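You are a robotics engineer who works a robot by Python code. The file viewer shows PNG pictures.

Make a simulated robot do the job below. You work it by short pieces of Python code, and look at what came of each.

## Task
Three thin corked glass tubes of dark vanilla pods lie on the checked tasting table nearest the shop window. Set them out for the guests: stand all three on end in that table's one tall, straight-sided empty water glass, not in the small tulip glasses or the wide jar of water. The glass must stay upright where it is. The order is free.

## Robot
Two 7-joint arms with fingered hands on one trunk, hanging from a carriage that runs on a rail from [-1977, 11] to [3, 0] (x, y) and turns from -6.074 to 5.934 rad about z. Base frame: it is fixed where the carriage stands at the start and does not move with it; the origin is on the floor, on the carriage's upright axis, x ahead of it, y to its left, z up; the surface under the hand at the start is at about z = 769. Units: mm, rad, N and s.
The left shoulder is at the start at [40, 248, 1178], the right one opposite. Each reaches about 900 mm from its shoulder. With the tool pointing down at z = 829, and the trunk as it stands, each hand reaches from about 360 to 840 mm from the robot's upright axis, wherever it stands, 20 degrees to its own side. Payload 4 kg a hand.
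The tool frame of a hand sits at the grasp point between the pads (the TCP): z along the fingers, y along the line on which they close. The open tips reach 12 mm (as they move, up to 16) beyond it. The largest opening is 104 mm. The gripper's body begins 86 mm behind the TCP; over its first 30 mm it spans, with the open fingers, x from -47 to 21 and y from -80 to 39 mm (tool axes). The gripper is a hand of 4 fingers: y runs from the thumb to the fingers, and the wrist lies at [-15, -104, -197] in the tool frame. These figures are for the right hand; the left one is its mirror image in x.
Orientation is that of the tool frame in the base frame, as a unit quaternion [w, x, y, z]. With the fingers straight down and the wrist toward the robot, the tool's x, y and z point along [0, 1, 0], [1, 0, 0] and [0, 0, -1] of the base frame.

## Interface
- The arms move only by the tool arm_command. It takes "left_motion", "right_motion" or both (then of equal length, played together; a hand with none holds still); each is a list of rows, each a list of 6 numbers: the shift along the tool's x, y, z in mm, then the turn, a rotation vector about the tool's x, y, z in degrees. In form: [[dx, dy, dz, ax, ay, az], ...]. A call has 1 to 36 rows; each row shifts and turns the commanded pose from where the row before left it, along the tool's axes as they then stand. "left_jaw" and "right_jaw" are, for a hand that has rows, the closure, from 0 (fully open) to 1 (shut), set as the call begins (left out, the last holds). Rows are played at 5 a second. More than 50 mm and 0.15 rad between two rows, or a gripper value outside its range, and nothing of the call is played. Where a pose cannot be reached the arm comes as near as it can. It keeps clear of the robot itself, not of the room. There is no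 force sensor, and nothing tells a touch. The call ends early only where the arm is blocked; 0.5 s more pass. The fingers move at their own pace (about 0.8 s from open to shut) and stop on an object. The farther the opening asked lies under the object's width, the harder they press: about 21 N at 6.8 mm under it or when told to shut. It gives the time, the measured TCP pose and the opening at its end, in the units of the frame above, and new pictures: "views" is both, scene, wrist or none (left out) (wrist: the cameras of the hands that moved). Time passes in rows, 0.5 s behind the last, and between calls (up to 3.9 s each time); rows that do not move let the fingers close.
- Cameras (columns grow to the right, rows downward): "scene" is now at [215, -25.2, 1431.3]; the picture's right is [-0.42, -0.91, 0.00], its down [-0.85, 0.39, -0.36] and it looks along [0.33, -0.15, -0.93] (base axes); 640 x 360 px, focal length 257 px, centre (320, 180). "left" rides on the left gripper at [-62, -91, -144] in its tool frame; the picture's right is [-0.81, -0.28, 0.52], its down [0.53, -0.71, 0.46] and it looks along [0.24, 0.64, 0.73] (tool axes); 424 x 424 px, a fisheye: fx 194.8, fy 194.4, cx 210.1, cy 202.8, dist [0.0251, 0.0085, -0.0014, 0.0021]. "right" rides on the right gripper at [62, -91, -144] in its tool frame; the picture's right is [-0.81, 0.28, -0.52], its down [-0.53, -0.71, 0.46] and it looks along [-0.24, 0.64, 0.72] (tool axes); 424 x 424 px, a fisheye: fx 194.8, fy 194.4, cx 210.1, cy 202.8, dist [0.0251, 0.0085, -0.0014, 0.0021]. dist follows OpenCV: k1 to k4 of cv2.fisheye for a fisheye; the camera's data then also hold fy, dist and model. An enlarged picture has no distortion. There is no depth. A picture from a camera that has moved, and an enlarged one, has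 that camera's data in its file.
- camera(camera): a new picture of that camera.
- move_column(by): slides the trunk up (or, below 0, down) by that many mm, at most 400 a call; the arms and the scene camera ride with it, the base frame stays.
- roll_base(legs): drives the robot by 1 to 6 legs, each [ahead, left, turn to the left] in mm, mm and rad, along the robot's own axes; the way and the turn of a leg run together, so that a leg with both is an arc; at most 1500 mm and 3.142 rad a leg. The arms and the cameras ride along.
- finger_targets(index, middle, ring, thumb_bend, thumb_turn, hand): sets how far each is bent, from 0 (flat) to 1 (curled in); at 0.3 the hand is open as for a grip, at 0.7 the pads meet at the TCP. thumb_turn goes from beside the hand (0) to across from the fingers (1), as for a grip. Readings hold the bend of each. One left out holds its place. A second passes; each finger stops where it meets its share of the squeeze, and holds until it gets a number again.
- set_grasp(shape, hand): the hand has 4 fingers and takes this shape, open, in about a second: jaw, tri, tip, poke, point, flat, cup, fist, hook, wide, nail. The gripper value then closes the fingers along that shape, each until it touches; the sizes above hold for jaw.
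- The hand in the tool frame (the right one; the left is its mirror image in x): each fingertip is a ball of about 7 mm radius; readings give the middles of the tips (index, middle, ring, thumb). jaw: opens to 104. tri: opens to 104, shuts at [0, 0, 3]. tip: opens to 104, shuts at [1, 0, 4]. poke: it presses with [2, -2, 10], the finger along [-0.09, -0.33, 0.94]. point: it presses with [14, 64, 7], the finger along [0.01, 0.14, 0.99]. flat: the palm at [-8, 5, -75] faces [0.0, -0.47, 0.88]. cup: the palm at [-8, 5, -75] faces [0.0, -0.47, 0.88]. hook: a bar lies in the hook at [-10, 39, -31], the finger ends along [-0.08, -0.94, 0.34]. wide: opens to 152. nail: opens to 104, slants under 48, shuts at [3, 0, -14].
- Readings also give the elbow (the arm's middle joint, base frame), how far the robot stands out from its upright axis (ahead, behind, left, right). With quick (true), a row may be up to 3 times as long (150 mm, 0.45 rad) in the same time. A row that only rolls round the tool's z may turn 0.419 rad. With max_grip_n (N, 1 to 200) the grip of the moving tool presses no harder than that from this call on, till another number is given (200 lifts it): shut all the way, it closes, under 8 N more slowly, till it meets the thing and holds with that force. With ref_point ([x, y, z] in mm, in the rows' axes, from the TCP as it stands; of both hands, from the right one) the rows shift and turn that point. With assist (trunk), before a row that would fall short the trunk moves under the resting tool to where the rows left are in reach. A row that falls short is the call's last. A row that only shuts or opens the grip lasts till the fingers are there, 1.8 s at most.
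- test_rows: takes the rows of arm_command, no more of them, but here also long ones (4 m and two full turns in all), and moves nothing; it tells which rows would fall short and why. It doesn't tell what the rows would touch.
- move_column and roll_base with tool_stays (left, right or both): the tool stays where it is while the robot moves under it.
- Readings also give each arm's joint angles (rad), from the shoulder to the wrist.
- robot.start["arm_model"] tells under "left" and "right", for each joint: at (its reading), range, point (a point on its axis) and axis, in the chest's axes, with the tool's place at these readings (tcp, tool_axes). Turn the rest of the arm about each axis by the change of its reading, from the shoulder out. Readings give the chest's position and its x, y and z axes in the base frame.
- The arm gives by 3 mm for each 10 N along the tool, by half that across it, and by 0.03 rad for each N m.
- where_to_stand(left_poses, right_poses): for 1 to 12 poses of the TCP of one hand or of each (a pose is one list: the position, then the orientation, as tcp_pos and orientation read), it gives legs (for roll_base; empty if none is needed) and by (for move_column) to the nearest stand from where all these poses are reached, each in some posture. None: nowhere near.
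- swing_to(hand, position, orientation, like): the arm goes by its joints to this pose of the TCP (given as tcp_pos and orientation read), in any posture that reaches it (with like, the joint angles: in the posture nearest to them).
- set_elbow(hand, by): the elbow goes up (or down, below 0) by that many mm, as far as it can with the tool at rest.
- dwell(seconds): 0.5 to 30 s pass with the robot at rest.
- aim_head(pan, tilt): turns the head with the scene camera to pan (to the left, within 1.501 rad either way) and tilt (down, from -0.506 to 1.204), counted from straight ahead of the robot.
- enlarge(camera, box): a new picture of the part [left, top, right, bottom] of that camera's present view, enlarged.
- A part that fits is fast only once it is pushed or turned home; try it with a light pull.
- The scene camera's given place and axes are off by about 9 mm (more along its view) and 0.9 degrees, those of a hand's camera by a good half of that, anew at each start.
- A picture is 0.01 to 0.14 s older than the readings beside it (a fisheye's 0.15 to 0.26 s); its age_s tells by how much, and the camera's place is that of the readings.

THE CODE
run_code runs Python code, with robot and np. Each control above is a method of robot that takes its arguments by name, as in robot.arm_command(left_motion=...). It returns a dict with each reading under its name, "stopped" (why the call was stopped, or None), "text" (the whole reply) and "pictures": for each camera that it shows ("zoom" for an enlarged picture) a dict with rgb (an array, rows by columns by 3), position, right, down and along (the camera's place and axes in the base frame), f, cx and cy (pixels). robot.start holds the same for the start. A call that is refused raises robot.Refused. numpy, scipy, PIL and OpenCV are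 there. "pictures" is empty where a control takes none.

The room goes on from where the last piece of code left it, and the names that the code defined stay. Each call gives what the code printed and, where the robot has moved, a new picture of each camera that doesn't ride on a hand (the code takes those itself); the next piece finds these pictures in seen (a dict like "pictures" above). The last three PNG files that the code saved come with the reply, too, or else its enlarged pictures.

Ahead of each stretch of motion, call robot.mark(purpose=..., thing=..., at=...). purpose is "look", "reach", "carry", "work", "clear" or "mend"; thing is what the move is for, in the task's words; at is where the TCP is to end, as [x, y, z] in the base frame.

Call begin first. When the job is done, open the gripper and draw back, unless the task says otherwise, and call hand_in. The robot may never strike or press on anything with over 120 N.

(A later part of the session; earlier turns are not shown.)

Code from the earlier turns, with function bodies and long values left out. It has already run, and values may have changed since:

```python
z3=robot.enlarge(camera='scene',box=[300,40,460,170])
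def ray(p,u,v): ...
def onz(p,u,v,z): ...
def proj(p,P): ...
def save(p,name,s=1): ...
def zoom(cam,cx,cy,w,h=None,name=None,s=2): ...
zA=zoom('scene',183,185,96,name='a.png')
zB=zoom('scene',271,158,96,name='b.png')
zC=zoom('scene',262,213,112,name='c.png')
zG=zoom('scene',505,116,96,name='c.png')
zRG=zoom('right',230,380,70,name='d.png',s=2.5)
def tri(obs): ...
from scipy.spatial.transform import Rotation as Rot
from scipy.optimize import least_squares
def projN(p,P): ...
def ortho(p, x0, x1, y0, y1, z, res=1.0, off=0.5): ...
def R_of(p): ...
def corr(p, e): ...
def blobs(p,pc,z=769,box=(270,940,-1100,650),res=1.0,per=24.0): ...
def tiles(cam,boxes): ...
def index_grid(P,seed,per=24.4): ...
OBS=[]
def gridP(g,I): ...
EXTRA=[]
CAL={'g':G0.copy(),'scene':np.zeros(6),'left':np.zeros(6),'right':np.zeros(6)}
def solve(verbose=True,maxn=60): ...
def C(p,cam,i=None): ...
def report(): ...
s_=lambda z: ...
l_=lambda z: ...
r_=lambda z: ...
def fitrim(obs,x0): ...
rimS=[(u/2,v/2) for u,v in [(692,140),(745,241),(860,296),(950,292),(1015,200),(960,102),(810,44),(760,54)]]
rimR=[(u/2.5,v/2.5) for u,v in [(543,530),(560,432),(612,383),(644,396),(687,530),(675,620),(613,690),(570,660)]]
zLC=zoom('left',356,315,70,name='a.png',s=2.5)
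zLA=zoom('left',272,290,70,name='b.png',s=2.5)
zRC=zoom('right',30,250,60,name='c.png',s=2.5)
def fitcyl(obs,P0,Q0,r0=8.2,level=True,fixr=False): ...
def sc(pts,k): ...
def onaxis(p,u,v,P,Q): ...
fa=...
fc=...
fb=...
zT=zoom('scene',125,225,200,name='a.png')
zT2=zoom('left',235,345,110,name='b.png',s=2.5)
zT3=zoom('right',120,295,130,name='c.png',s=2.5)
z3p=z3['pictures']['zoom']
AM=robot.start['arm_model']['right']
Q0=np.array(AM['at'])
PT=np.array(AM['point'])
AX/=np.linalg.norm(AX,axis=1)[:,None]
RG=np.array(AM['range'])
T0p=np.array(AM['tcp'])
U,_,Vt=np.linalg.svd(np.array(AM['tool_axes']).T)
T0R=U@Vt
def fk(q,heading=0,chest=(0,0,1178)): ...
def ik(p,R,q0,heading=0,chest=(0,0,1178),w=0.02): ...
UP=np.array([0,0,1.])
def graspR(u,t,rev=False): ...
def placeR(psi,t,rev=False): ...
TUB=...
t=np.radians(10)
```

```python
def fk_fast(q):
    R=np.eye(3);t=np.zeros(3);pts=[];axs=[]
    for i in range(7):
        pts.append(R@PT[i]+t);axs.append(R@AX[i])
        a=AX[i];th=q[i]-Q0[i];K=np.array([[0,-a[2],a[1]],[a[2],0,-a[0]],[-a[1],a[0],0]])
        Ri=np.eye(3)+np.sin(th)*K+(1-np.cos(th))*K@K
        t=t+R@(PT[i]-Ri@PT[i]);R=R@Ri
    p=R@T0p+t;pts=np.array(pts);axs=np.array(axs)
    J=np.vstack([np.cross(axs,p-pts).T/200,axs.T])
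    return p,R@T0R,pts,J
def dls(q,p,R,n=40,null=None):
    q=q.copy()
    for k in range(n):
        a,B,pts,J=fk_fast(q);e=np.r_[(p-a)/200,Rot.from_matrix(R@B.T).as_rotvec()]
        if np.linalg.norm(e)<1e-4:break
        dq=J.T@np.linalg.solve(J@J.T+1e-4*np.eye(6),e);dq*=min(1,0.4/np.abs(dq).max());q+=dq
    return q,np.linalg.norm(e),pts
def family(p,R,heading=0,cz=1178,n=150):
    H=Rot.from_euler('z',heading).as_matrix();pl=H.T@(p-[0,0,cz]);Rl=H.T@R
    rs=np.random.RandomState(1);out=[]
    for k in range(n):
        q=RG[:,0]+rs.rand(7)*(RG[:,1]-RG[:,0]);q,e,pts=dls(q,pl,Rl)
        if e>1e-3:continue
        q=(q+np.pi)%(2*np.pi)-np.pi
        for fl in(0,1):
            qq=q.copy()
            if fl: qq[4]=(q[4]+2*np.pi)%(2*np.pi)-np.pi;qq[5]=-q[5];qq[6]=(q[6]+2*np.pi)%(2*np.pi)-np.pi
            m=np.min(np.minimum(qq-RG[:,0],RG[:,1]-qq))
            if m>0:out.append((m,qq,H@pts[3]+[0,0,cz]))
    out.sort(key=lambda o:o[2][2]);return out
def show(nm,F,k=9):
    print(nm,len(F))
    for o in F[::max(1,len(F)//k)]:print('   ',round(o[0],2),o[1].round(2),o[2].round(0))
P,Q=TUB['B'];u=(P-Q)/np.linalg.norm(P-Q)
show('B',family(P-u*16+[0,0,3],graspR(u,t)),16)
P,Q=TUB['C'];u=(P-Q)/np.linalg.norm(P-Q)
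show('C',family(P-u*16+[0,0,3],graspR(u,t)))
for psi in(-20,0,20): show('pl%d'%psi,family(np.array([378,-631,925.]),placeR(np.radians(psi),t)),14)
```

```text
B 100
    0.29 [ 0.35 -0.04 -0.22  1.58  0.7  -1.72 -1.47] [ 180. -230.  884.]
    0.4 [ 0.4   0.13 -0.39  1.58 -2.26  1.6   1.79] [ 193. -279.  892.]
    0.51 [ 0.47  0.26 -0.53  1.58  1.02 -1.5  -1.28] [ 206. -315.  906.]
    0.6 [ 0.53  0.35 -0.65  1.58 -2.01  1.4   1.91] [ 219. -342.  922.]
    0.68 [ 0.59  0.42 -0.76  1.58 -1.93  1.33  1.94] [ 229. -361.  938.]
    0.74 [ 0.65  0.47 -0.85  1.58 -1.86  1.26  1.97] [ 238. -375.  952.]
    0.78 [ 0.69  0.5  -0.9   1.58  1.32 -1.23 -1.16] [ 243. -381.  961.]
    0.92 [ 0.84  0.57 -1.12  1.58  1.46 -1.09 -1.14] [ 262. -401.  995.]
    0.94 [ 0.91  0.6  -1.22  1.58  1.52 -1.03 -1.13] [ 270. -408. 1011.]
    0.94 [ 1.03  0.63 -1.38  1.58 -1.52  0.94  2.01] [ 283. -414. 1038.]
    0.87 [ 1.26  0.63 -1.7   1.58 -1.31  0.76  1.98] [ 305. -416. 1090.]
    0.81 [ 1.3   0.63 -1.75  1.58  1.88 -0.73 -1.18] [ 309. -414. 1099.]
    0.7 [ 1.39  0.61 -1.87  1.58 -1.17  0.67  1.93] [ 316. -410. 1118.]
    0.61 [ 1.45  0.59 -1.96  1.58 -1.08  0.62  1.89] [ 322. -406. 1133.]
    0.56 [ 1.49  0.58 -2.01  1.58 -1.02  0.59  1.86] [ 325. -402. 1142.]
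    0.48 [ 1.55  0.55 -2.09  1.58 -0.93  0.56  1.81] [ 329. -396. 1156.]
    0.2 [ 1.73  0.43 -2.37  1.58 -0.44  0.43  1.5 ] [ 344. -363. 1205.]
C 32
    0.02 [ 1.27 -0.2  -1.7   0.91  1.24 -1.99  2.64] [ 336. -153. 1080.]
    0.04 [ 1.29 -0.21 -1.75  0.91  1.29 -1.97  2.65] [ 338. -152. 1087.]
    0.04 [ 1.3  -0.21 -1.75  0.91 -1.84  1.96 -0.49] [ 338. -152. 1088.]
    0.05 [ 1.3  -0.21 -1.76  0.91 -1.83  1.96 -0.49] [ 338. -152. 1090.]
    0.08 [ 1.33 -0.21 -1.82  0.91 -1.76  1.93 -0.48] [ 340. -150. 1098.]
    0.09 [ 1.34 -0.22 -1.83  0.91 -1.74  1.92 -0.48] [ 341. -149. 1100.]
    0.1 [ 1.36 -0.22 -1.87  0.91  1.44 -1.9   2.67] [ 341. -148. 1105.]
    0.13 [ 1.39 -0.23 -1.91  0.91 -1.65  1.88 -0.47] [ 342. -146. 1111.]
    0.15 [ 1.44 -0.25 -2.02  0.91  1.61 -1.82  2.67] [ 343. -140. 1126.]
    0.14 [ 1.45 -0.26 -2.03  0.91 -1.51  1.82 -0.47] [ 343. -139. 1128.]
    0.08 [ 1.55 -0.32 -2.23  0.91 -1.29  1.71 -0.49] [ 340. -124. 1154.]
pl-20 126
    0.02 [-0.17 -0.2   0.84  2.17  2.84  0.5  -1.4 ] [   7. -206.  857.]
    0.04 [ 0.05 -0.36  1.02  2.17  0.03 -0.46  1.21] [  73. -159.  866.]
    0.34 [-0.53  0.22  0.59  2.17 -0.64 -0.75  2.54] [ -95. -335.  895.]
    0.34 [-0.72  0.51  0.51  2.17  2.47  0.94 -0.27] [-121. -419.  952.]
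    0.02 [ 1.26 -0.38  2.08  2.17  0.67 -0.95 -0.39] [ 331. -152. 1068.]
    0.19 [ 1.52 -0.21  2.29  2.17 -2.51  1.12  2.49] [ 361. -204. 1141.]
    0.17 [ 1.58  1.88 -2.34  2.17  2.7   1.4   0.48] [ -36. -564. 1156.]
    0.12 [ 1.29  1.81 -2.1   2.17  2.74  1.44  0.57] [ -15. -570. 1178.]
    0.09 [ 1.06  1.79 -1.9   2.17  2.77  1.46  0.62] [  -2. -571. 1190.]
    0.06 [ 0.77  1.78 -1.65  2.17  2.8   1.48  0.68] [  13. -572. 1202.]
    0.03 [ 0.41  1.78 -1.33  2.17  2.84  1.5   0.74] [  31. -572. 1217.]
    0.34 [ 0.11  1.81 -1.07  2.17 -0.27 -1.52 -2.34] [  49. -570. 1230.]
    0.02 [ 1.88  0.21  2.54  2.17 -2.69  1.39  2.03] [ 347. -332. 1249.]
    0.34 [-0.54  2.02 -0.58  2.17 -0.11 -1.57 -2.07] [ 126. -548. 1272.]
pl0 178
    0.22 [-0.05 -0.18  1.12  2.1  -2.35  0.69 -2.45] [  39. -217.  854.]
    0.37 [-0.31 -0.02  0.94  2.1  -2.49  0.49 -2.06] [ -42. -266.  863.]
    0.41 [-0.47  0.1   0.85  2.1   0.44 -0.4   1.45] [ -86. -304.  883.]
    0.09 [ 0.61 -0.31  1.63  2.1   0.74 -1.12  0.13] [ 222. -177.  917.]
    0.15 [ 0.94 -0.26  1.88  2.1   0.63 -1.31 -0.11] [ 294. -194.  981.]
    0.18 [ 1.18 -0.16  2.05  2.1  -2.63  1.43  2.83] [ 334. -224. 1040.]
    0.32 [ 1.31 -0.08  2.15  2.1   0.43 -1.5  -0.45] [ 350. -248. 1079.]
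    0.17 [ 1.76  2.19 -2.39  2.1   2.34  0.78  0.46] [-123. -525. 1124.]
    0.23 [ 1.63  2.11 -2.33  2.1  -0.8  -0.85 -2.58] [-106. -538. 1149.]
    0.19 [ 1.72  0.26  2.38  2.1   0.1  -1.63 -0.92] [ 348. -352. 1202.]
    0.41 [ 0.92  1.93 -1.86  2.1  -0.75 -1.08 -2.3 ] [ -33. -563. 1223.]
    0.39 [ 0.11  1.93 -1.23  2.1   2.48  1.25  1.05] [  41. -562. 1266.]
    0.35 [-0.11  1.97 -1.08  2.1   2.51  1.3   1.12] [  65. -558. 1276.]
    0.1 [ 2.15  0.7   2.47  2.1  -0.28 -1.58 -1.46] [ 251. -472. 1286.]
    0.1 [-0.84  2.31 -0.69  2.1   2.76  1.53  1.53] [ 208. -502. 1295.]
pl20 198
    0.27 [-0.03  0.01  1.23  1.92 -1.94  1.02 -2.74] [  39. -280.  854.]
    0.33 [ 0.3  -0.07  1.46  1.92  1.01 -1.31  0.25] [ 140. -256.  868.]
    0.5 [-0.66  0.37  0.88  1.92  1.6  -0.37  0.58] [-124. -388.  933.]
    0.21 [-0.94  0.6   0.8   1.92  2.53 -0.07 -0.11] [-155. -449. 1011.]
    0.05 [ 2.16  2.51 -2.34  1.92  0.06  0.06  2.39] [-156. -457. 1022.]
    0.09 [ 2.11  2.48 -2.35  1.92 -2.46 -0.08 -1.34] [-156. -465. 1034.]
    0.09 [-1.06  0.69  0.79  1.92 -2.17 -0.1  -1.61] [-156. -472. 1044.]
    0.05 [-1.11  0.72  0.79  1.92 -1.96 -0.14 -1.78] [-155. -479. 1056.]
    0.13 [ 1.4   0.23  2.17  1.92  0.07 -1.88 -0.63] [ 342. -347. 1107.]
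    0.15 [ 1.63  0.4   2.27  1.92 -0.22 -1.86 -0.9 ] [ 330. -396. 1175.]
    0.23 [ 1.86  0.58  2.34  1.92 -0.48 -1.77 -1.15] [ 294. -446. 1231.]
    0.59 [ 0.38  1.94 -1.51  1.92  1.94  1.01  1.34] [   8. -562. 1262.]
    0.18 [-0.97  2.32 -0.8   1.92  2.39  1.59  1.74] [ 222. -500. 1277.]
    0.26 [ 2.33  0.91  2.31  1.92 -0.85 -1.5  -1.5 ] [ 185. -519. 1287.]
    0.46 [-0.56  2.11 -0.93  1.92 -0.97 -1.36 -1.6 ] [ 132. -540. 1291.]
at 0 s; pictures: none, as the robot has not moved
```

```python
def quat(R):
    q=Rot.from_matrix(R).as_quat();return [float(q[3]),float(q[0]),float(q[1]),float(q[2])]
def Rq(q): return Rot.from_quat([q[1],q[2],q[3],q[0]]).as_matrix()
def gpose(nm,d=15,h=3.5,tilt=t):
    P,Q=TUB[nm];u=(P-Q)/np.linalg.norm(P-Q);return P-u*d+[0,0,h],graspR(u,tilt)
poses=[gpose(n) for n in 'ABC']
for psi in (0,20,35):
    pp=poses+[(np.array([378,-631,925.]),placeR(np.radians(psi),t)),(np.array([378,-631,1080.]),placeR(np.radians(psi),t))]
    r=robot.where_to_stand(right_poses=[[float(v) for v in p]+quat(R) for p,R in pp]);print(psi,r['text'][:300])
for hd in (0.4,0.5):
  for cz in (1178,1100):
    print('== hd',hd,'cz',cz)
    for nm,(p,R) in list(zip('ABC',poses))+[('pl%d'%s,(np.array([378,-631,925.]),placeR(np.radians(s),t))) for s in(0,20,35)]:
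        F=family(p,R,hd,cz,n=60)
        if nm[0]=='p':F=[o for o in F if o[2][2]<1000]
        if F:
            o=max(F,key=lambda o:o[0]);print(nm,len(F),round(o[0],2),o[1].round(2),o[2].round(0))
        else:print(nm,'none')
```

```text
0 legs: [[0.0, 0.0, 1.047]]
by: 0.0
20 legs: [[0.0, 0.0, 1.047]]
by: -100.0
35 legs: [[0.0, 0.0, 0.524]]
by: -100.0
== hd 0.4 cz 1178
A 34 0.11 [ 1.22 -0.29 -1.57  0.45  0.65 -1.41  1.49] [ 346.   11. 1074.]
B 49 0.56 [ 0.2   0.99 -0.5   1.95  1.37 -1.04 -1.01] [ 295. -431.  997.]
C 15 0.32 [ 1.6   0.3  -2.13  1.45 -1.36  1.69 -0.15] [ 454. -155. 1172.]
pl0 15 0.4 [ 0.6   0.1   2.16  2.09  0.84 -1.37  0.12] [ 309. -200.  904.]
pl20 8 0.46 [ 0.01  0.05  1.93  1.86  1.29 -1.3   0.29] [ 144. -259.  856.]
pl35 7 0.55 [-0.14  0.19  1.88  1.65  1.47 -1.46  0.22] [ 119. -316.  869.]
== hd 0.4 cz 1100
A 37 0.23 [ 1.38 -0.17 -1.64  0.73  0.83 -1.56  1.54] [ 385.  -15. 1039.]
B 49 0.45 [ 0.37  1.14 -0.56  2.06  1.5  -1.06 -0.88] [ 318. -448.  969.]
C 10 0.29 [ 1.81  0.31 -2.18  1.55 -1.21  1.72 -0.16] [ 450. -162. 1158.]
pl0 16 0.28 [-0.79 -0.1   1.4   2.23 -2.33  0.43 -1.69] [ -77. -299.  866.]
pl20 6 0.51 [-0.    0.14  1.93  2.    1.22 -1.38  0.51] [ 151. -287.  783.]
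pl35 9 0.58 [-0.24  0.23  1.87  1.79  1.52 -1.43  0.43] [  98. -341.  802.]
== hd 0.5 cz 1178
A 42 0.35 [ 1.27 -0.05 -1.68  0.77  0.78 -1.49  1.64] [ 401.  -10. 1079.]
B 48 0.49 [-0.    1.16 -0.37  2.03  1.45 -0.89 -0.98] [ 319. -443. 1039.]
C 12 0.33 [ 1.68  0.41 -2.23  1.56 -1.3   1.61 -0.1 ] [ 475. -145. 1193.]
pl0 14 0.36 [ 0.38  0.07  2.2   2.05  0.96 -1.26  0.25] [ 268. -192.  873.]
pl20 7 0.47 [-0.    0.1   2.09  1.82  1.3  -1.37  0.27] [ 168. -258.  858.]
pl35 6 0.4 [-0.76  0.07  1.57  1.6   2.12 -0.98  0.07] [ -15. -350.  944.]
== hd 0.5 cz 1100
A 40 0.42 [ 1.46  0.02 -1.77  0.94 -2.17  1.58 -1.47] [ 425.  -23. 1057.]
B 47 0.37 [-0.69  1.9   0.2   2.14  2.07 -0.43 -1.08] [ 383. -421. 1168.]
C 9 0.26 [ 1.91  0.41 -2.3   1.66 -1.14  1.63 -0.12] [ 466. -151. 1182.]
pl0 14 0.32 [ 0.72  0.41  2.22  2.19  0.62 -1.64  0.16] [ 382. -246.  872.]
pl20 8 0.46 [-0.    0.2   2.11  1.95  1.22 -1.47  0.47] [ 183. -285.  787.]
pl35 6 0.29 [-0.05  0.36  2.15  1.73  1.31 -1.71  0.37] [ 194. -336.  807.]
at 0 s; pictures: scene
```

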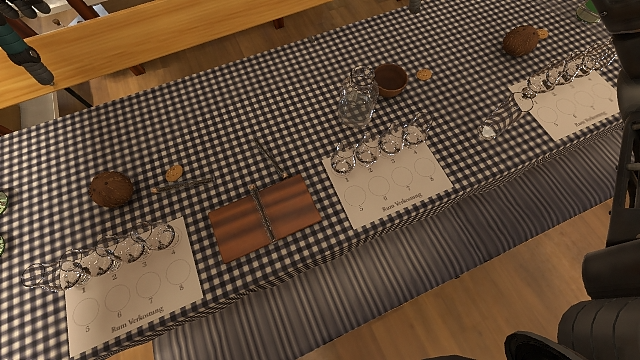

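```python
pB,RB=gpose('B')
pre=pB+np.array([0,0,200.])
F=[o for o in family(pre,RB,0,1178,n=100) if o[1][5]<0 and o[0]>0.3]
show('pre',F,8)
HP=np.array([[0,-68,0],[6,74,5],[-47,60,0],[62,-91,-144],[-47,-80,-86],[24,39,-86],[-15,-104,-197]])
def simj(q0,q1,hd=0,n=12,extra=None):
    a=fk(q0,hd)[0];b=fk(q1,hd)[0]
    for s in np.linspace(0,1,n):
        p,R,pts=fk(q0+(q1-q0)*s,hd);d=np.linalg.norm(np.cross(p-a,b-a))/np.linalg.norm(b-a)
        W=p+HP@R.T;print(round(s,2),p.round(0),'dev',round(d),'low',W[:,2].min().round(0),'z',R[:,2].round(2),'x',R[:,0].round(2),'elb',pts[3].round(0))
o=min(F,key=lambda o:abs(o[2][2]-1050));print(o);qpre=o[1]
simj(Q0,qpre)
q2=qpre.copy();q2[4]-=np.pi;q2[5]*=-1;q2[6]+=np.pi;print(q2);simj(Q0,q2)
```

```text
pre 26
    0.3 [ 0.81  0.34 -0.57  1.76  1.29 -1.71 -0.91] [ 284. -341.  983.]
    0.44 [ 0.92  0.46 -0.72  1.76  1.42 -1.57 -0.88] [ 291. -375. 1014.]
    0.68 [ 1.15  0.63 -1.04  1.76  1.64 -1.33 -0.87] [ 300. -417. 1078.]
    0.75 [ 1.23  0.66 -1.14  1.76  1.7  -1.26 -0.88] [ 302. -425. 1098.]
    0.76 [ 1.31  0.69 -1.25  1.76  1.77 -1.19 -0.89] [ 303. -432. 1119.]
    0.76 [ 1.51  0.72 -1.49  1.76  1.91 -1.06 -0.93] [ 304. -438. 1163.]
    0.76 [ 1.66  0.72 -1.68  1.76  2.03 -0.96 -0.98] [ 304. -438. 1197.]
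    0.64 [ 1.85  0.68 -1.92  1.76  2.22 -0.84 -1.08] [ 303. -430. 1243.]
    0.45 [ 2.    0.62 -2.11  1.76  2.41 -0.75 -1.19] [ 300. -417. 1280.]
(np.float64(0.6166269913871565), array([ 1.07792005,  0.59064459, -0.9497317 ,  1.75607294,  1.58199014, -1.39050301, -0.86997853]), array([ 298.13104836, -408.19476453, 1059.68219194]))
0.0 [ 556. -309. 1163.] dev 0 low 1158.0 z [ 0. -0. -1.] x [-0.  1. -0.] elb [ 224. -517. 1171.]
0.09 [ 547. -197. 1171.] dev 71 low 1150.0 z [-0.09  0.42 -0.9 ] x [-0.13  0.89  0.43] elb [ 235. -509. 1163.]
0.18 [ 523. -108. 1217.] dev 159 low 1174.0 z [-0.25  0.77 -0.59] x [-0.09  0.59  0.81] elb [ 245. -501. 1155.]
0.27 [ 508.  -60. 1288.] dev 245 low 1231.0 z [-0.36  0.93 -0.11] x [0.13 0.16 0.98] elb [ 254. -492. 1146.]
0.36 [ 522.  -53. 1357.] dev 306 low 1296.0 z [-0.31  0.86  0.41] x [ 0.45 -0.25  0.86] elb [ 262. -483. 1136.]
0.45 [ 569.  -74. 1397.] dev 327 low 1279.0 z [-0.05  0.62  0.79] x [ 0.72 -0.52  0.46] elb [ 270. -473. 1126.]
0.55 [ 634. -103. 1386.] dev 312 low 1262.0 z [0.35 0.32 0.88] x [ 0.8 -0.6 -0.1] elb [ 277. -463. 1116.]
0.64 [ 692. -121. 1321.] dev 278 low 1226.0 z [0.75 0.07 0.66] x [ 0.6  -0.5  -0.62] elb [ 283. -453. 1105.]
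0.73 [ 715. -116. 1220.] dev 237 low 1163.0 z [ 0.98 -0.04  0.2 ] x [ 0.17 -0.33 -0.93] elb [ 288. -442. 1094.]
0.82 [ 687.  -92. 1110.] dev 182 low 1089.0 z [ 0.94 -0.03 -0.34] x [-0.34 -0.19 -0.92] elb [ 292. -431. 1083.]
0.91 [ 609.  -63. 1024.] dev 102 low 1010.0 z [ 0.63  0.02 -0.77] x [-0.76 -0.16 -0.63] elb [ 296. -420. 1071.]
1.0 [503. -46. 981.] dev 0 low 975.0 z [ 0.17  0.04 -0.98] x [-0.96 -0.24 -0.17] elb [ 298. -408. 1060.]
[ 1.07792005  0.59064459 -0.9497317   1.75607294 -1.55960251  1.39050301  2.27161413]
0.0 [ 556. -309. 1163.] dev 0 low 1158.0 z [ 0. -0. -1.] x [-0.  1. -0.] elb [ 224. -517. 1171.]
0.09 [ 564. -268. 1150.] dev 20 low 1132.0 z [-0.01  0.29 -0.96] x [0.29 0.92 0.27] elb [ 235. -509. 1163.]
0.18 [ 574. -231. 1140.] dev 40 low 1102.0 z [ 0.04  0.54 -0.84] x [0.57 0.68 0.46] elb [ 245. -501. 1155.]
0.27 [ 585. -200. 1131.] dev 58 low 1076.0 z [ 0.15  0.71 -0.69] x [0.79 0.34 0.51] elb [ 254. -492. 1146.]
0.36 [ 594. -175. 1120.] dev 72 low 1056.0 z [ 0.3   0.79 -0.54] x [ 0.9  -0.05  0.43] elb [ 262. -483. 1136.]
0.45 [ 601. -156. 1105.] dev 81 low 1040.0 z [ 0.47  0.77 -0.44] x [ 0.88 -0.42  0.22] elb [ 270. -473. 1126.]
0.55 [ 603. -140. 1086.] dev 83 low 1016.0 z [ 0.63  0.66 -0.41] x [ 0.71 -0.7  -0.05] elb [ 277. -463. 1116.]
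0.64 [ 597. -126. 1063.] dev 78 low 997.0 z [ 0.73  0.51 -0.46] x [ 0.41 -0.86 -0.31] elb [ 283. -453. 1105.]
0.73 [ 584. -111. 1038.] dev 67 low 984.0 z [ 0.74  0.34 -0.58] x [ 0.02 -0.87 -0.49] elb [ 288. -442. 1094.]
0.82 [ 563.  -93. 1014.] dev 49 low 977.0 z [ 0.64  0.19 -0.74] x [-0.39 -0.75 -0.53] elb [ 292. -431. 1083.]
0.91 [535. -72. 994.] dev 27 low 974.0 z [ 0.45  0.08 -0.89] x [-0.74 -0.53 -0.42] elb [ 296. -420. 1071.]
1.0 [503. -46. 981.] dev 0 low 975.0 z [ 0.17  0.04 -0.98] x [-0.96 -0.24 -0.17] elb [ 298. -408. 1060.]
at 0 s; pictures: none, as the robot has not moved
```

```python
L=lambda v:[float(x) for x in v]
def st(r):
    print('stopped',r['stopped'],'| t',r['time_s'],'| tcp',r['right_tcp_pos'],r['right_orientation'],'w',r['right_width'])
    print('  q',r['right_joint angles'],'elbow',r['right_elbow'],'chest',r['chest position'],'base',r['robot x, y, heading'])
    print('  tips',r['right_fingertips'],'bend',r['right_bend'])
    global LAST;LAST=r
robot.mark(purpose='reach',thing='vanilla tube beside the board',at=L(pB.round(1)))
r=robot.set_grasp(shape='tri',hand='right');st(r)
pre=pB+np.array([0,0,190.])
r=robot.swing_to(hand='right',position=L(pre),orientation=quat(RB),like=L(q2));st(r)
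print(r['text'][:200])
w1=robot.camera(camera='right')['pictures']['right'];save(w1,'a.png',2.5)
```

```text
stopped None | t 0.9 | tcp [554.7, -309.7, 1162.9] [0.0, 0.707, 0.707, 0.0] w 102.3
  q [1.428, 1.045, -0.883, 1.85, -1.93, 1.644, -2.482] elbow [222.6, -514.9, 1171.7] chest [0.4, -0.3, 1178.1] base [3.5, -4.1, -0.002]
  tips [[8.3, 57.9, 2.9], [-8.7, 59.4, 4.4], [-25.2, -7.5, -49.7], [-0.5, -59.4, 1.8]] bend [0.31, 0.3, 0.92, 0.3, 0.97]
stopped None | t 7.0 | tcp [502.9, -45.5, 970.1] [0.086, -0.122, 0.989, 0.012] w 102.3
  q [1.049, 0.59, -0.944, 1.756, -1.578, 1.384, 2.26] elbow [294.4, -406.4, 1054.7] chest [-0.1, -0.0, 1179.8] base [3.6, -4.1, -0.002]
  tips [[8.3, 57.9, 2.9], [-8.7, 59.4, 4.4], [-25.8, -7.1, -55.1], [-0.2, -59.5, 2.0]] bend [0.31, 0.3, 0.95, 0.3, 0.97]
time_s: 7.0
left_tcp_pos: [589.0, 158.1, 1208.9]
left_orientation: [0.001, 0.707, 0.707, 0.0]
left_width: 103.7
left_shape: jaw
left_bend: [0.3, 0.3, 0.3, 0.3, 0.97]
left_fingertips: [[-6.6, 57.9, 2.9
at 7 s; pictures: scene, a.png
```

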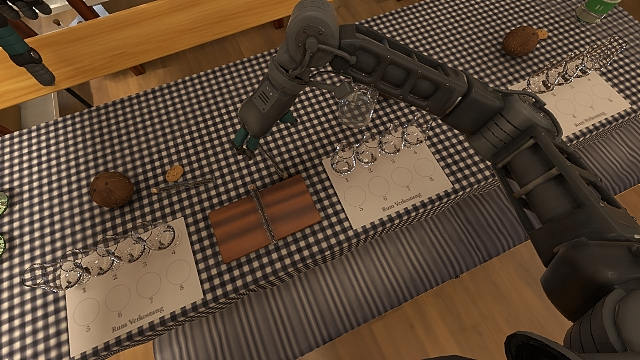

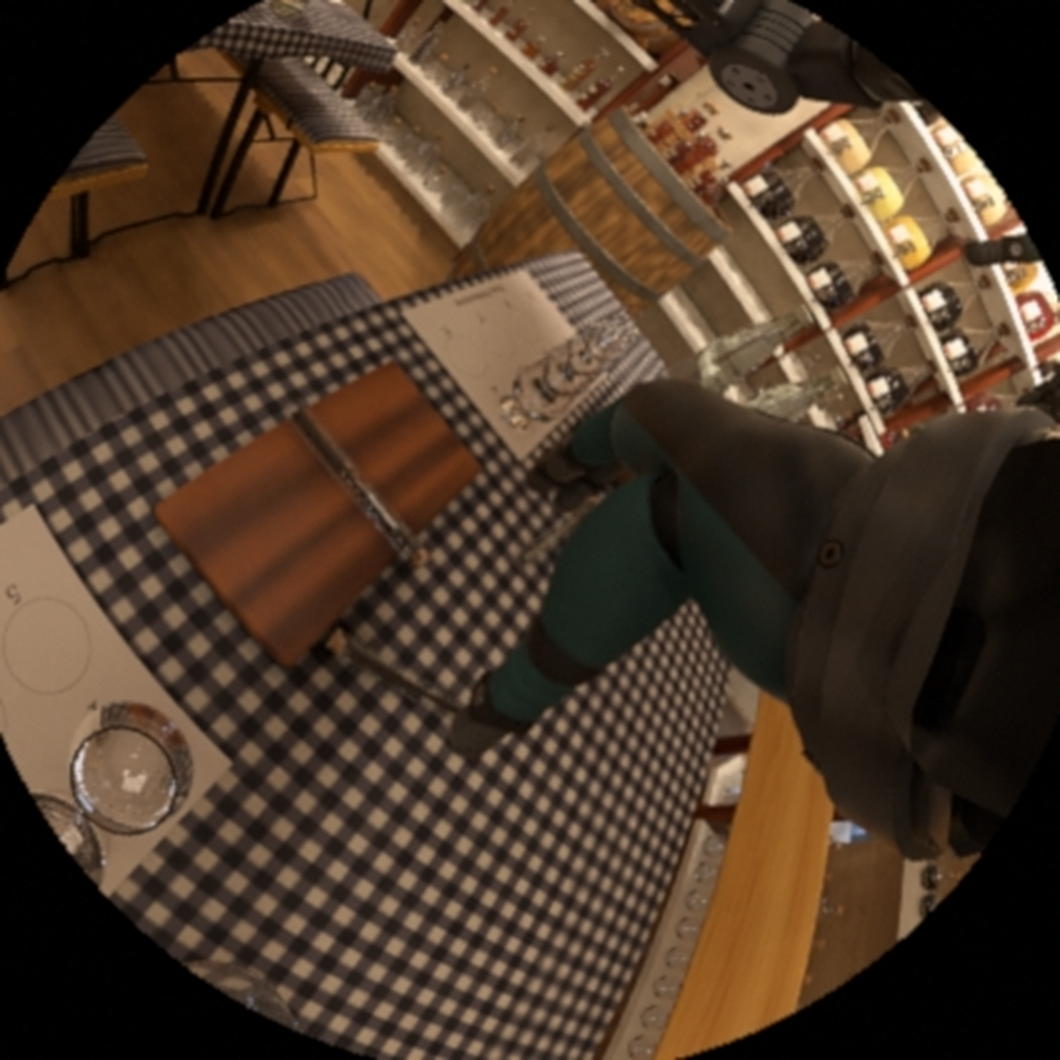

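```python
def addobs(cam,pid,boxes,box=(270,940,-1100,650)):
    T=tiles(cam,boxes);g=CAL['g'];n=[]
    for tt in T:
        pc=C(tt,cam);P,uv=blobs(tt,pc,z=g[2],box=box)
        c,s=np.cos(g[3]),np.sin(g[3]);D=P[:,:2]-g[:2]
        G=np.stack([(c*D[:,0]+s*D[:,1])/g[4],(-s*D[:,0]+c*D[:,1])/g[5]],1);I=np.round(G)
        if len(I)==0:n.append(0);continue
        med=np.median(G-I,axis=0);ok=np.abs(G-I-med).max(1)<0.12
        OBS.append((cam,pid,{a:v for a,v in tt.items() if a!='rgb'},I[ok],uv[ok]));n.append((int(ok.sum()),(med*24.2).round(1).tolist()))
    print(n);return T
T1=addobs('right','right1',[[90,260,190,360],[150,300,250,400],[130,180,230,280],[20,130,120,230],[200,260,290,350]])
solve()
zh=zoom('scene',280,90,260,name='a.png')
zb1=zoom('right',150,255,90,name='b.png',s=2.5)
zc1=zoom('right',145,195,90,name='c.png',s=2.5)
```

```text
[(51, [-4.6, 4.9]), (133, [-5.7, 4.6]), (39, [-3.6, 3.6]), (14, [-2.7, 3.7]), (109, [-5.4, 4.0])]
g [575.568 -97.394 765.976  -0.027  24.475  24.468] sd [0.831 0.82  2.15  0.003 0.082 0.082]
scene [1.5 2.2 8.2] [-0.3  -0.26  0.32] sd [1.2 1.1 2.3]
left [-3.8  3.   3. ] [-0.09  0.09 -0.11] sd [1.6 1.4 1.7]
right [  2.5   1.  -10.4] [ 0.02 -0.36  0.18] sd [1.2 0.9 1.5]
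  left0 [-0.2  0.1  0.1] [-0.01  0.01 -0.02]
  right0 [-0.2  0.1  0.3] [0.12 0.03 0.05]
  right1 [ 0.3 -0.1 -0.5] [-0.11 -0.09 -0.02]
  scene0 [0. 0. 0.] [-0.01 -0.01  0.02]
rms mm [0.73, 0.74, 0.6, 0.67, 0.49, 0.56, 0.65, 0.78, 0.99, 1.0, 0.55, 0.76, 0.67, 0.68, 0.71, 0.39, 0.48, 0.46, 0.59, 0.37]
at 7 s; pictures: a.png, b.png, c.png
```

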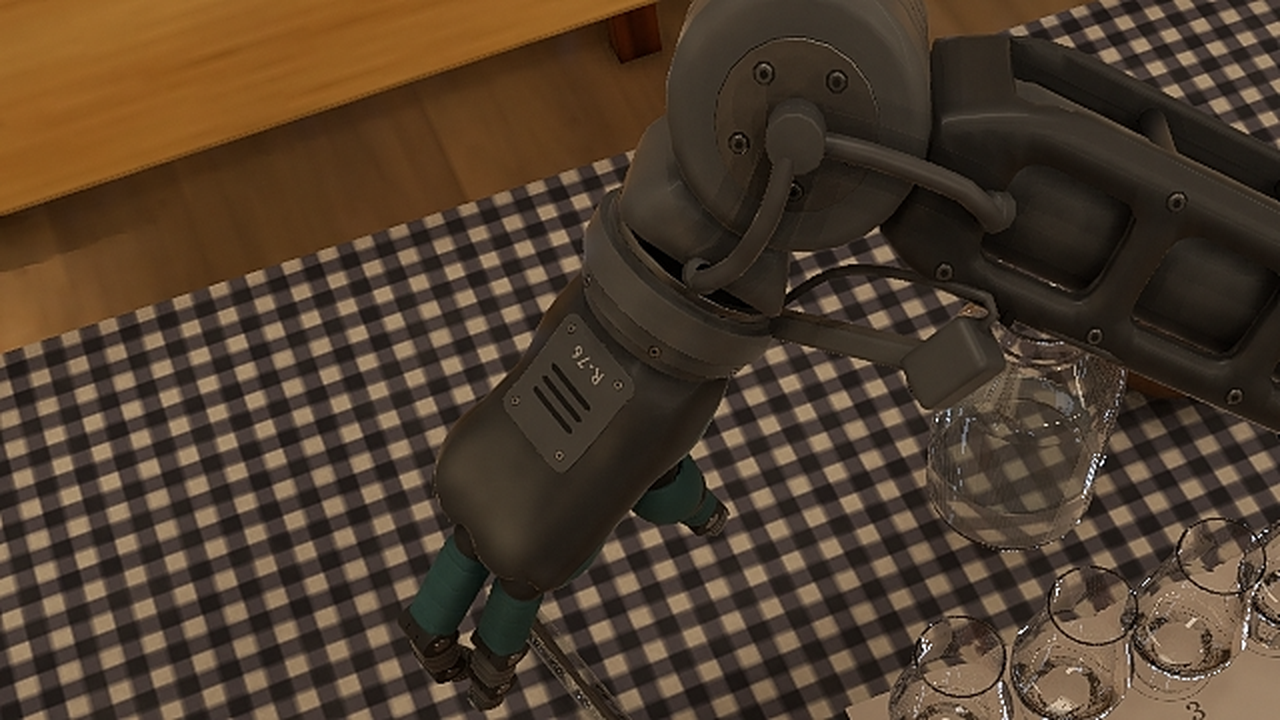

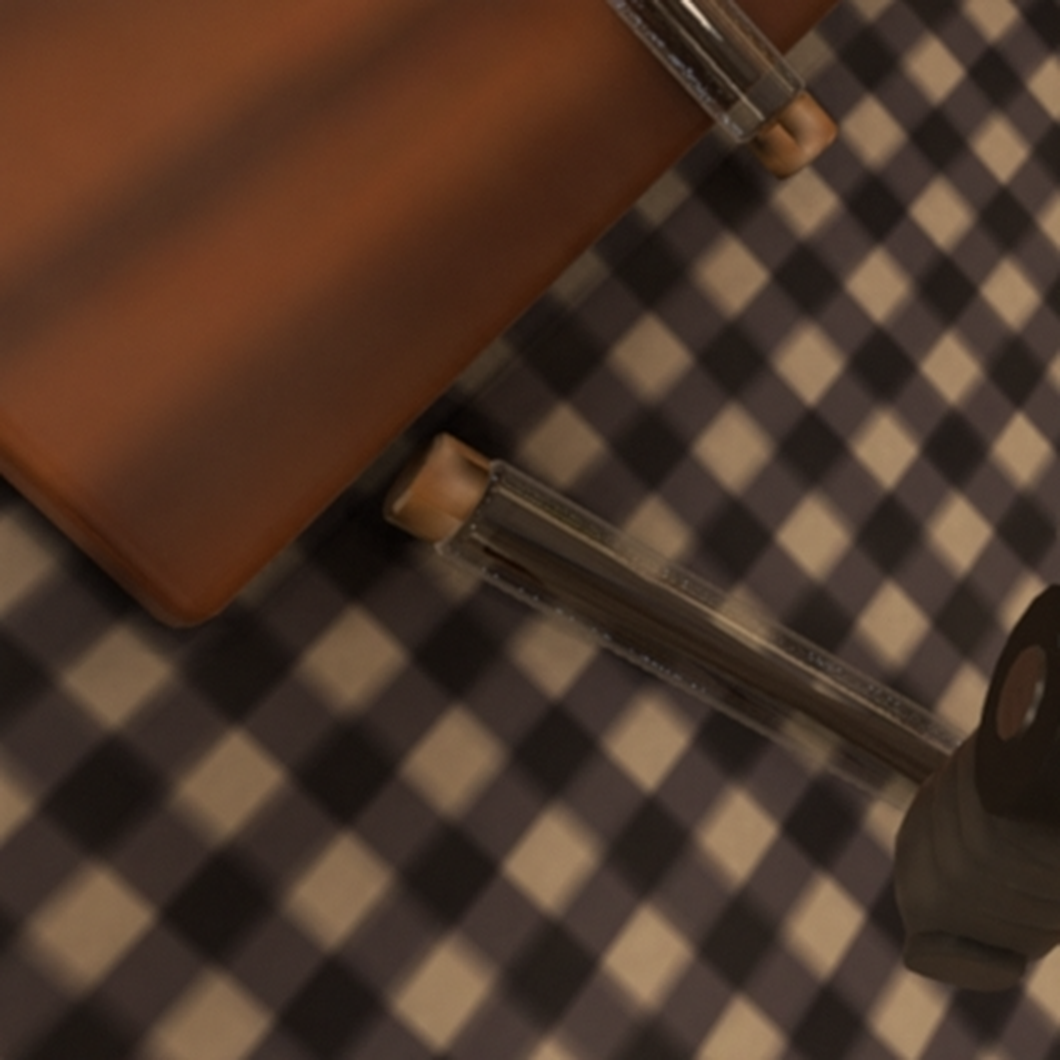

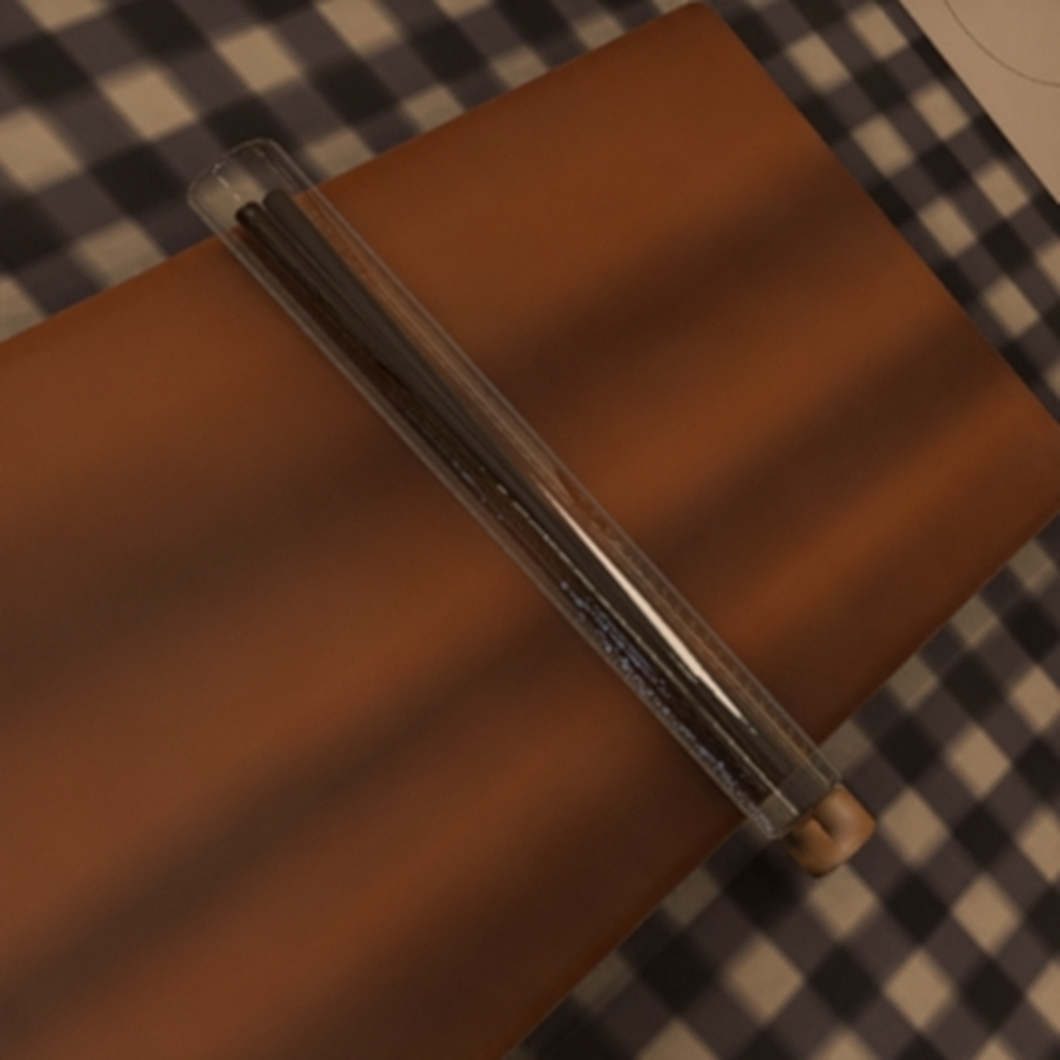

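```python
from scipy.spatial.transform import Slerp
CMD=[pre.copy(),RB.copy()]
def rows_from(poses,start=None):
    p,R=start or CMD;rows=[]
    for P,Rn in poses:
        rows.append(L(R.T@(P-p))+L(np.degrees(Rot.from_matrix(R.T@Rn).as_rotvec())));p,R=P,Rn
    return rows
def ease(n):
    s=np.arange(1,n+1)/n;return 0.5*(s+0.5-0.5*np.cos(np.pi*s)) if n>2 else s
def line(P,Rn,n,start=None):
    p,R=start or CMD;w=Rot.from_matrix(R.T@Rn).as_rotvec()
    return [(p+(P-p)*s,R@Rot.from_rotvec(w*s).as_matrix()) for s in ease(n)]
def play(poses,**kw):
    rows=rows_from(poses);a=np.array(rows)
    assert np.linalg.norm(a[:,:3],axis=1).max()<=50 and np.linalg.norm(a[:,3:],axis=1).max()<=8.59,(np.linalg.norm(a[:,:3],axis=1).max(),np.linalg.norm(a[:,3:],axis=1).max())
    r=robot.arm_command(right_motion=rows,**kw);CMD[:]=[poses[-1][0].copy(),poses[-1][1].copy()];st(r)
    print('  meas-cmd',(np.array(r['right_tcp_pos'])-CMD[0]).round(1),np.degrees(Rot.from_matrix(Rq(r['right_orientation'])@CMD[1].T).as_rotvec()).round(2))
    return r
def refitB():
    r1=lambda z:C(z,'right','right1')
    f=fitcyl([(s_(zB),sc([(372,105),(780,607),(440,68),(842,555)],2)),(r_(zRC),sc([(770,408),(845,420)],2.5)),(r1(zb1),sc([(497,460),(950,722),(440,553),(890,800)],2.5))],[488,-49,778],[645,-10,778])
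    print(f[0].round(1),f[1].round(1),round(f[2],2),np.round(f[3],1))
    e=[onaxis(s_(zB),841/2,617/2,*f[:2]),onaxis(r1(zb1),414/2.5,474/2.5,*f[:2]),onaxis(s_(zB),406/2,86/2,*f[:2])];print(np.round(e,1))
    return (e[0]+e[1])/2,e[2]
TUB['B']=refitB()
pB,RB=gpose('B',d=16);print(pB)
ps=line(pB+[0,0,45],RB,6)
print(robot.test_rows(right_motion=rows_from(ps+[(pB,RB)]))['text'])
r=play(ps,right_jaw=0.57)
w2=robot.camera(camera='right')['pictures']['right'];save(w2,'a.png',2.5)
zf2=zoom('right',200,215,110,name='b.png',s=2.5)
zs2=zoom('scene',275,165,96,name='c.png')
```

```text
[487.6 -47.2 776.4] [644.3  -7.4 776.4] 8.35 [-0.4  0.   0.  -0.3 -0.3  0.3  0.2  0.5  0.2 -0.2 -0.1]
[[487.3 -47.3 776.4]
 [486.7 -47.4 776.4]
 [641.   -8.2 776.4]]
[502.4858735  -43.43087921 779.93310547]
every row is in reach
right fingertips at the last pose, as now bent (base frame): [[481.0, 11.0, 776.0], [497.0, 16.0, 778.0], [519.0, -46.0, 838.0], [518.0, -101.0, 778.0]]
stopped None | t 8.6 | tcp [500.9, -44.3, 824.8] [0.086, -0.122, 0.989, 0.012] w 44.6
  q [0.846, 0.581, -1.047, 1.653, -1.7, 1.178, 2.079] elbow [261.8, -403.5, 1000.6] chest [-0.2, -0.1, 1179.9] base [3.5, -4.1, -0.002]
  tips [[7.8, 29.0, 4.2], [-9.1, 28.5, 2.9], [-24.6, -7.7, -55.6], [0.3, -29.9, 3.0]] bend [0.53, 0.53, 0.95, 0.52, 1.0]
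  meas-cmd [-1.6 -0.9 -0.1] [ 0.14  0.08 -0.19]
at 9 s; pictures: scene, a.png, b.png, c.png
```

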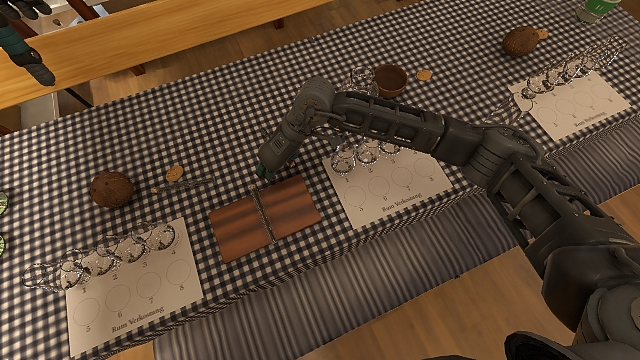

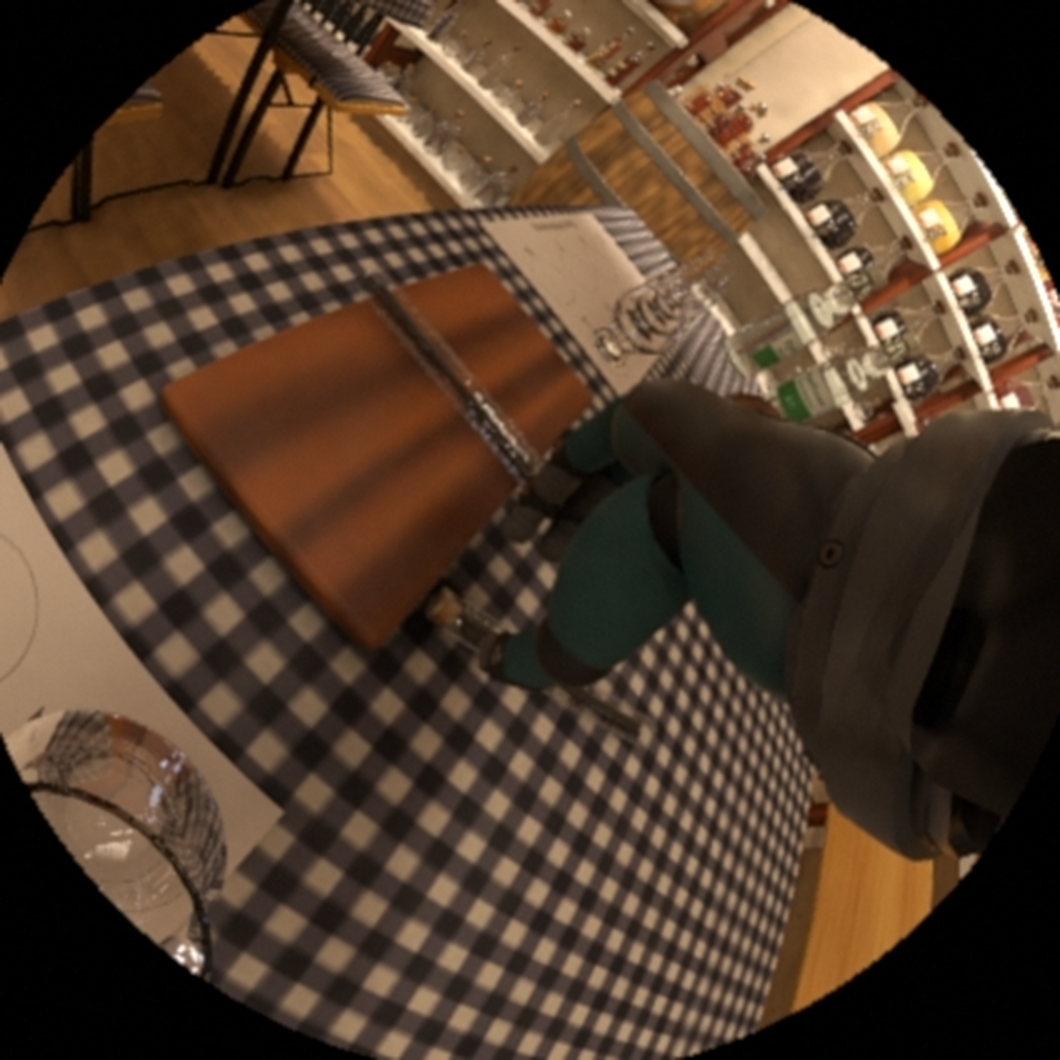

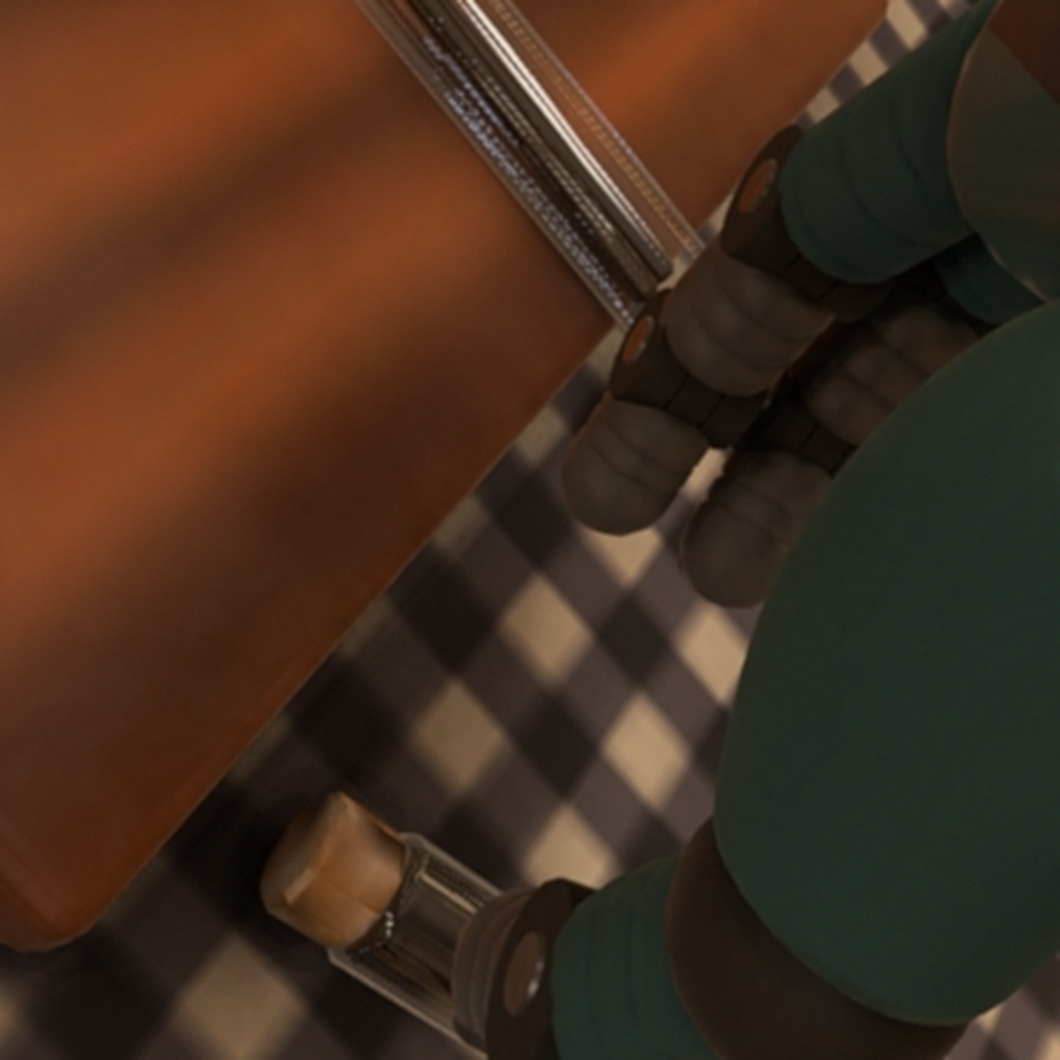

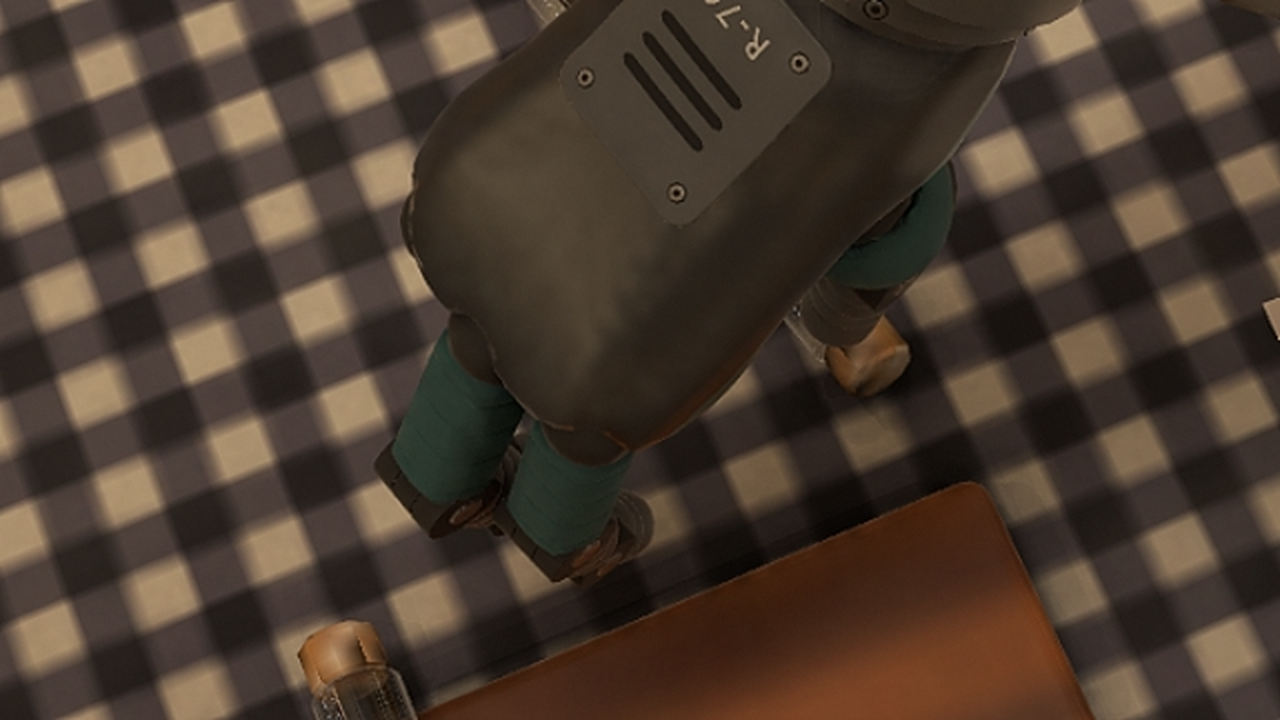

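```python
T2=addobs('right','right2',[[100,270,200,370],[170,290,270,390],[20,170,110,260],[30,90,130,190],[140,230,230,320]])
def tipW(r,k): return np.array(r['right_tcp_pos'])+Rq(r['right_orientation'])@np.array(r['right_fingertips'][k])
def tipcon(p,cam,pid,uv,P,sig):
    p={a:v for a,v in p.items() if a!='rgb'};P=np.array(P)
    def f(E,N):
        pc=corr(p,E[cam]+(N[pid] if pid else 0));return (projN(pc,P)[0]-uv)*np.linalg.norm(P-p['position'])/p['f']/sig
    EXTRA.append(f);print(cam,'resid mm now',(f(CAL,CAL)*sig).round(1),'raw',(f({cam:np.zeros(6)},{pid:np.zeros(6)})*sig).round(1))
tipcon(zf2,'right',None,np.array([615,481])/2.5,tipW(r,0),0.5)
tipcon(zf2,'right',None,np.array([735,553])/2.5,tipW(r,1),0.5)
TS2=addobs('scene','scene2',[[60,90,273,210],[400,20,613,140]])
tipcon(zs2,'scene','scene2',np.array([626,522])/2,tipW(r,0),1.0)
solve()
for f in EXTRA:print(f(CAL,CAL).round(1))
```

```text
[(13, [2.6, 0.3]), (49, [6.1, 1.2]), (5, [0.4, -0.7]), (9, [-0.2, -0.4]), (7, [2.6, 0.6])]
right resid mm now [1.2 1.9] raw [2.4 3.4]
right resid mm now [1.1 1.9] raw [2.9 3.8]
[(264, [0.2, -0.2]), (214, [-0.1, -0.2])]
Traceback (most recent call last):
  File "code20", line 12, in <module>
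    tipcon(zs2,'scene','scene2',np.array([626,522])/2,tipW(r,0),1.0)
    ~~~~~~^^^^^^^^^^^^^^^^^^^^^^^^^^^^^^^^^^^^^^^^^^^^^^^^^^^^^^^^^^
  File "code20", line 8, in tipcon
    EXTRA.append(f);print(cam,'resid mm now',(f(CAL,CAL)*sig).round(1),'raw',(f({cam:np.zeros(6)},{pid:np.zeros(6)})*sig).round(1))
                                              ~^^^^^^^^^
  File "code20", line 7, in f
    pc=corr(p,E[cam]+(N[pid] if pid else 0));return (projN(pc,P)[0]-uv)*np.linalg.norm(P-p['position'])/p['f']/sig
                      ~^^^^^
KeyError: 'scene2'
at 9 s; pictures: 062_zoom.png, 063_zoom.png, 064_zoom.png
```

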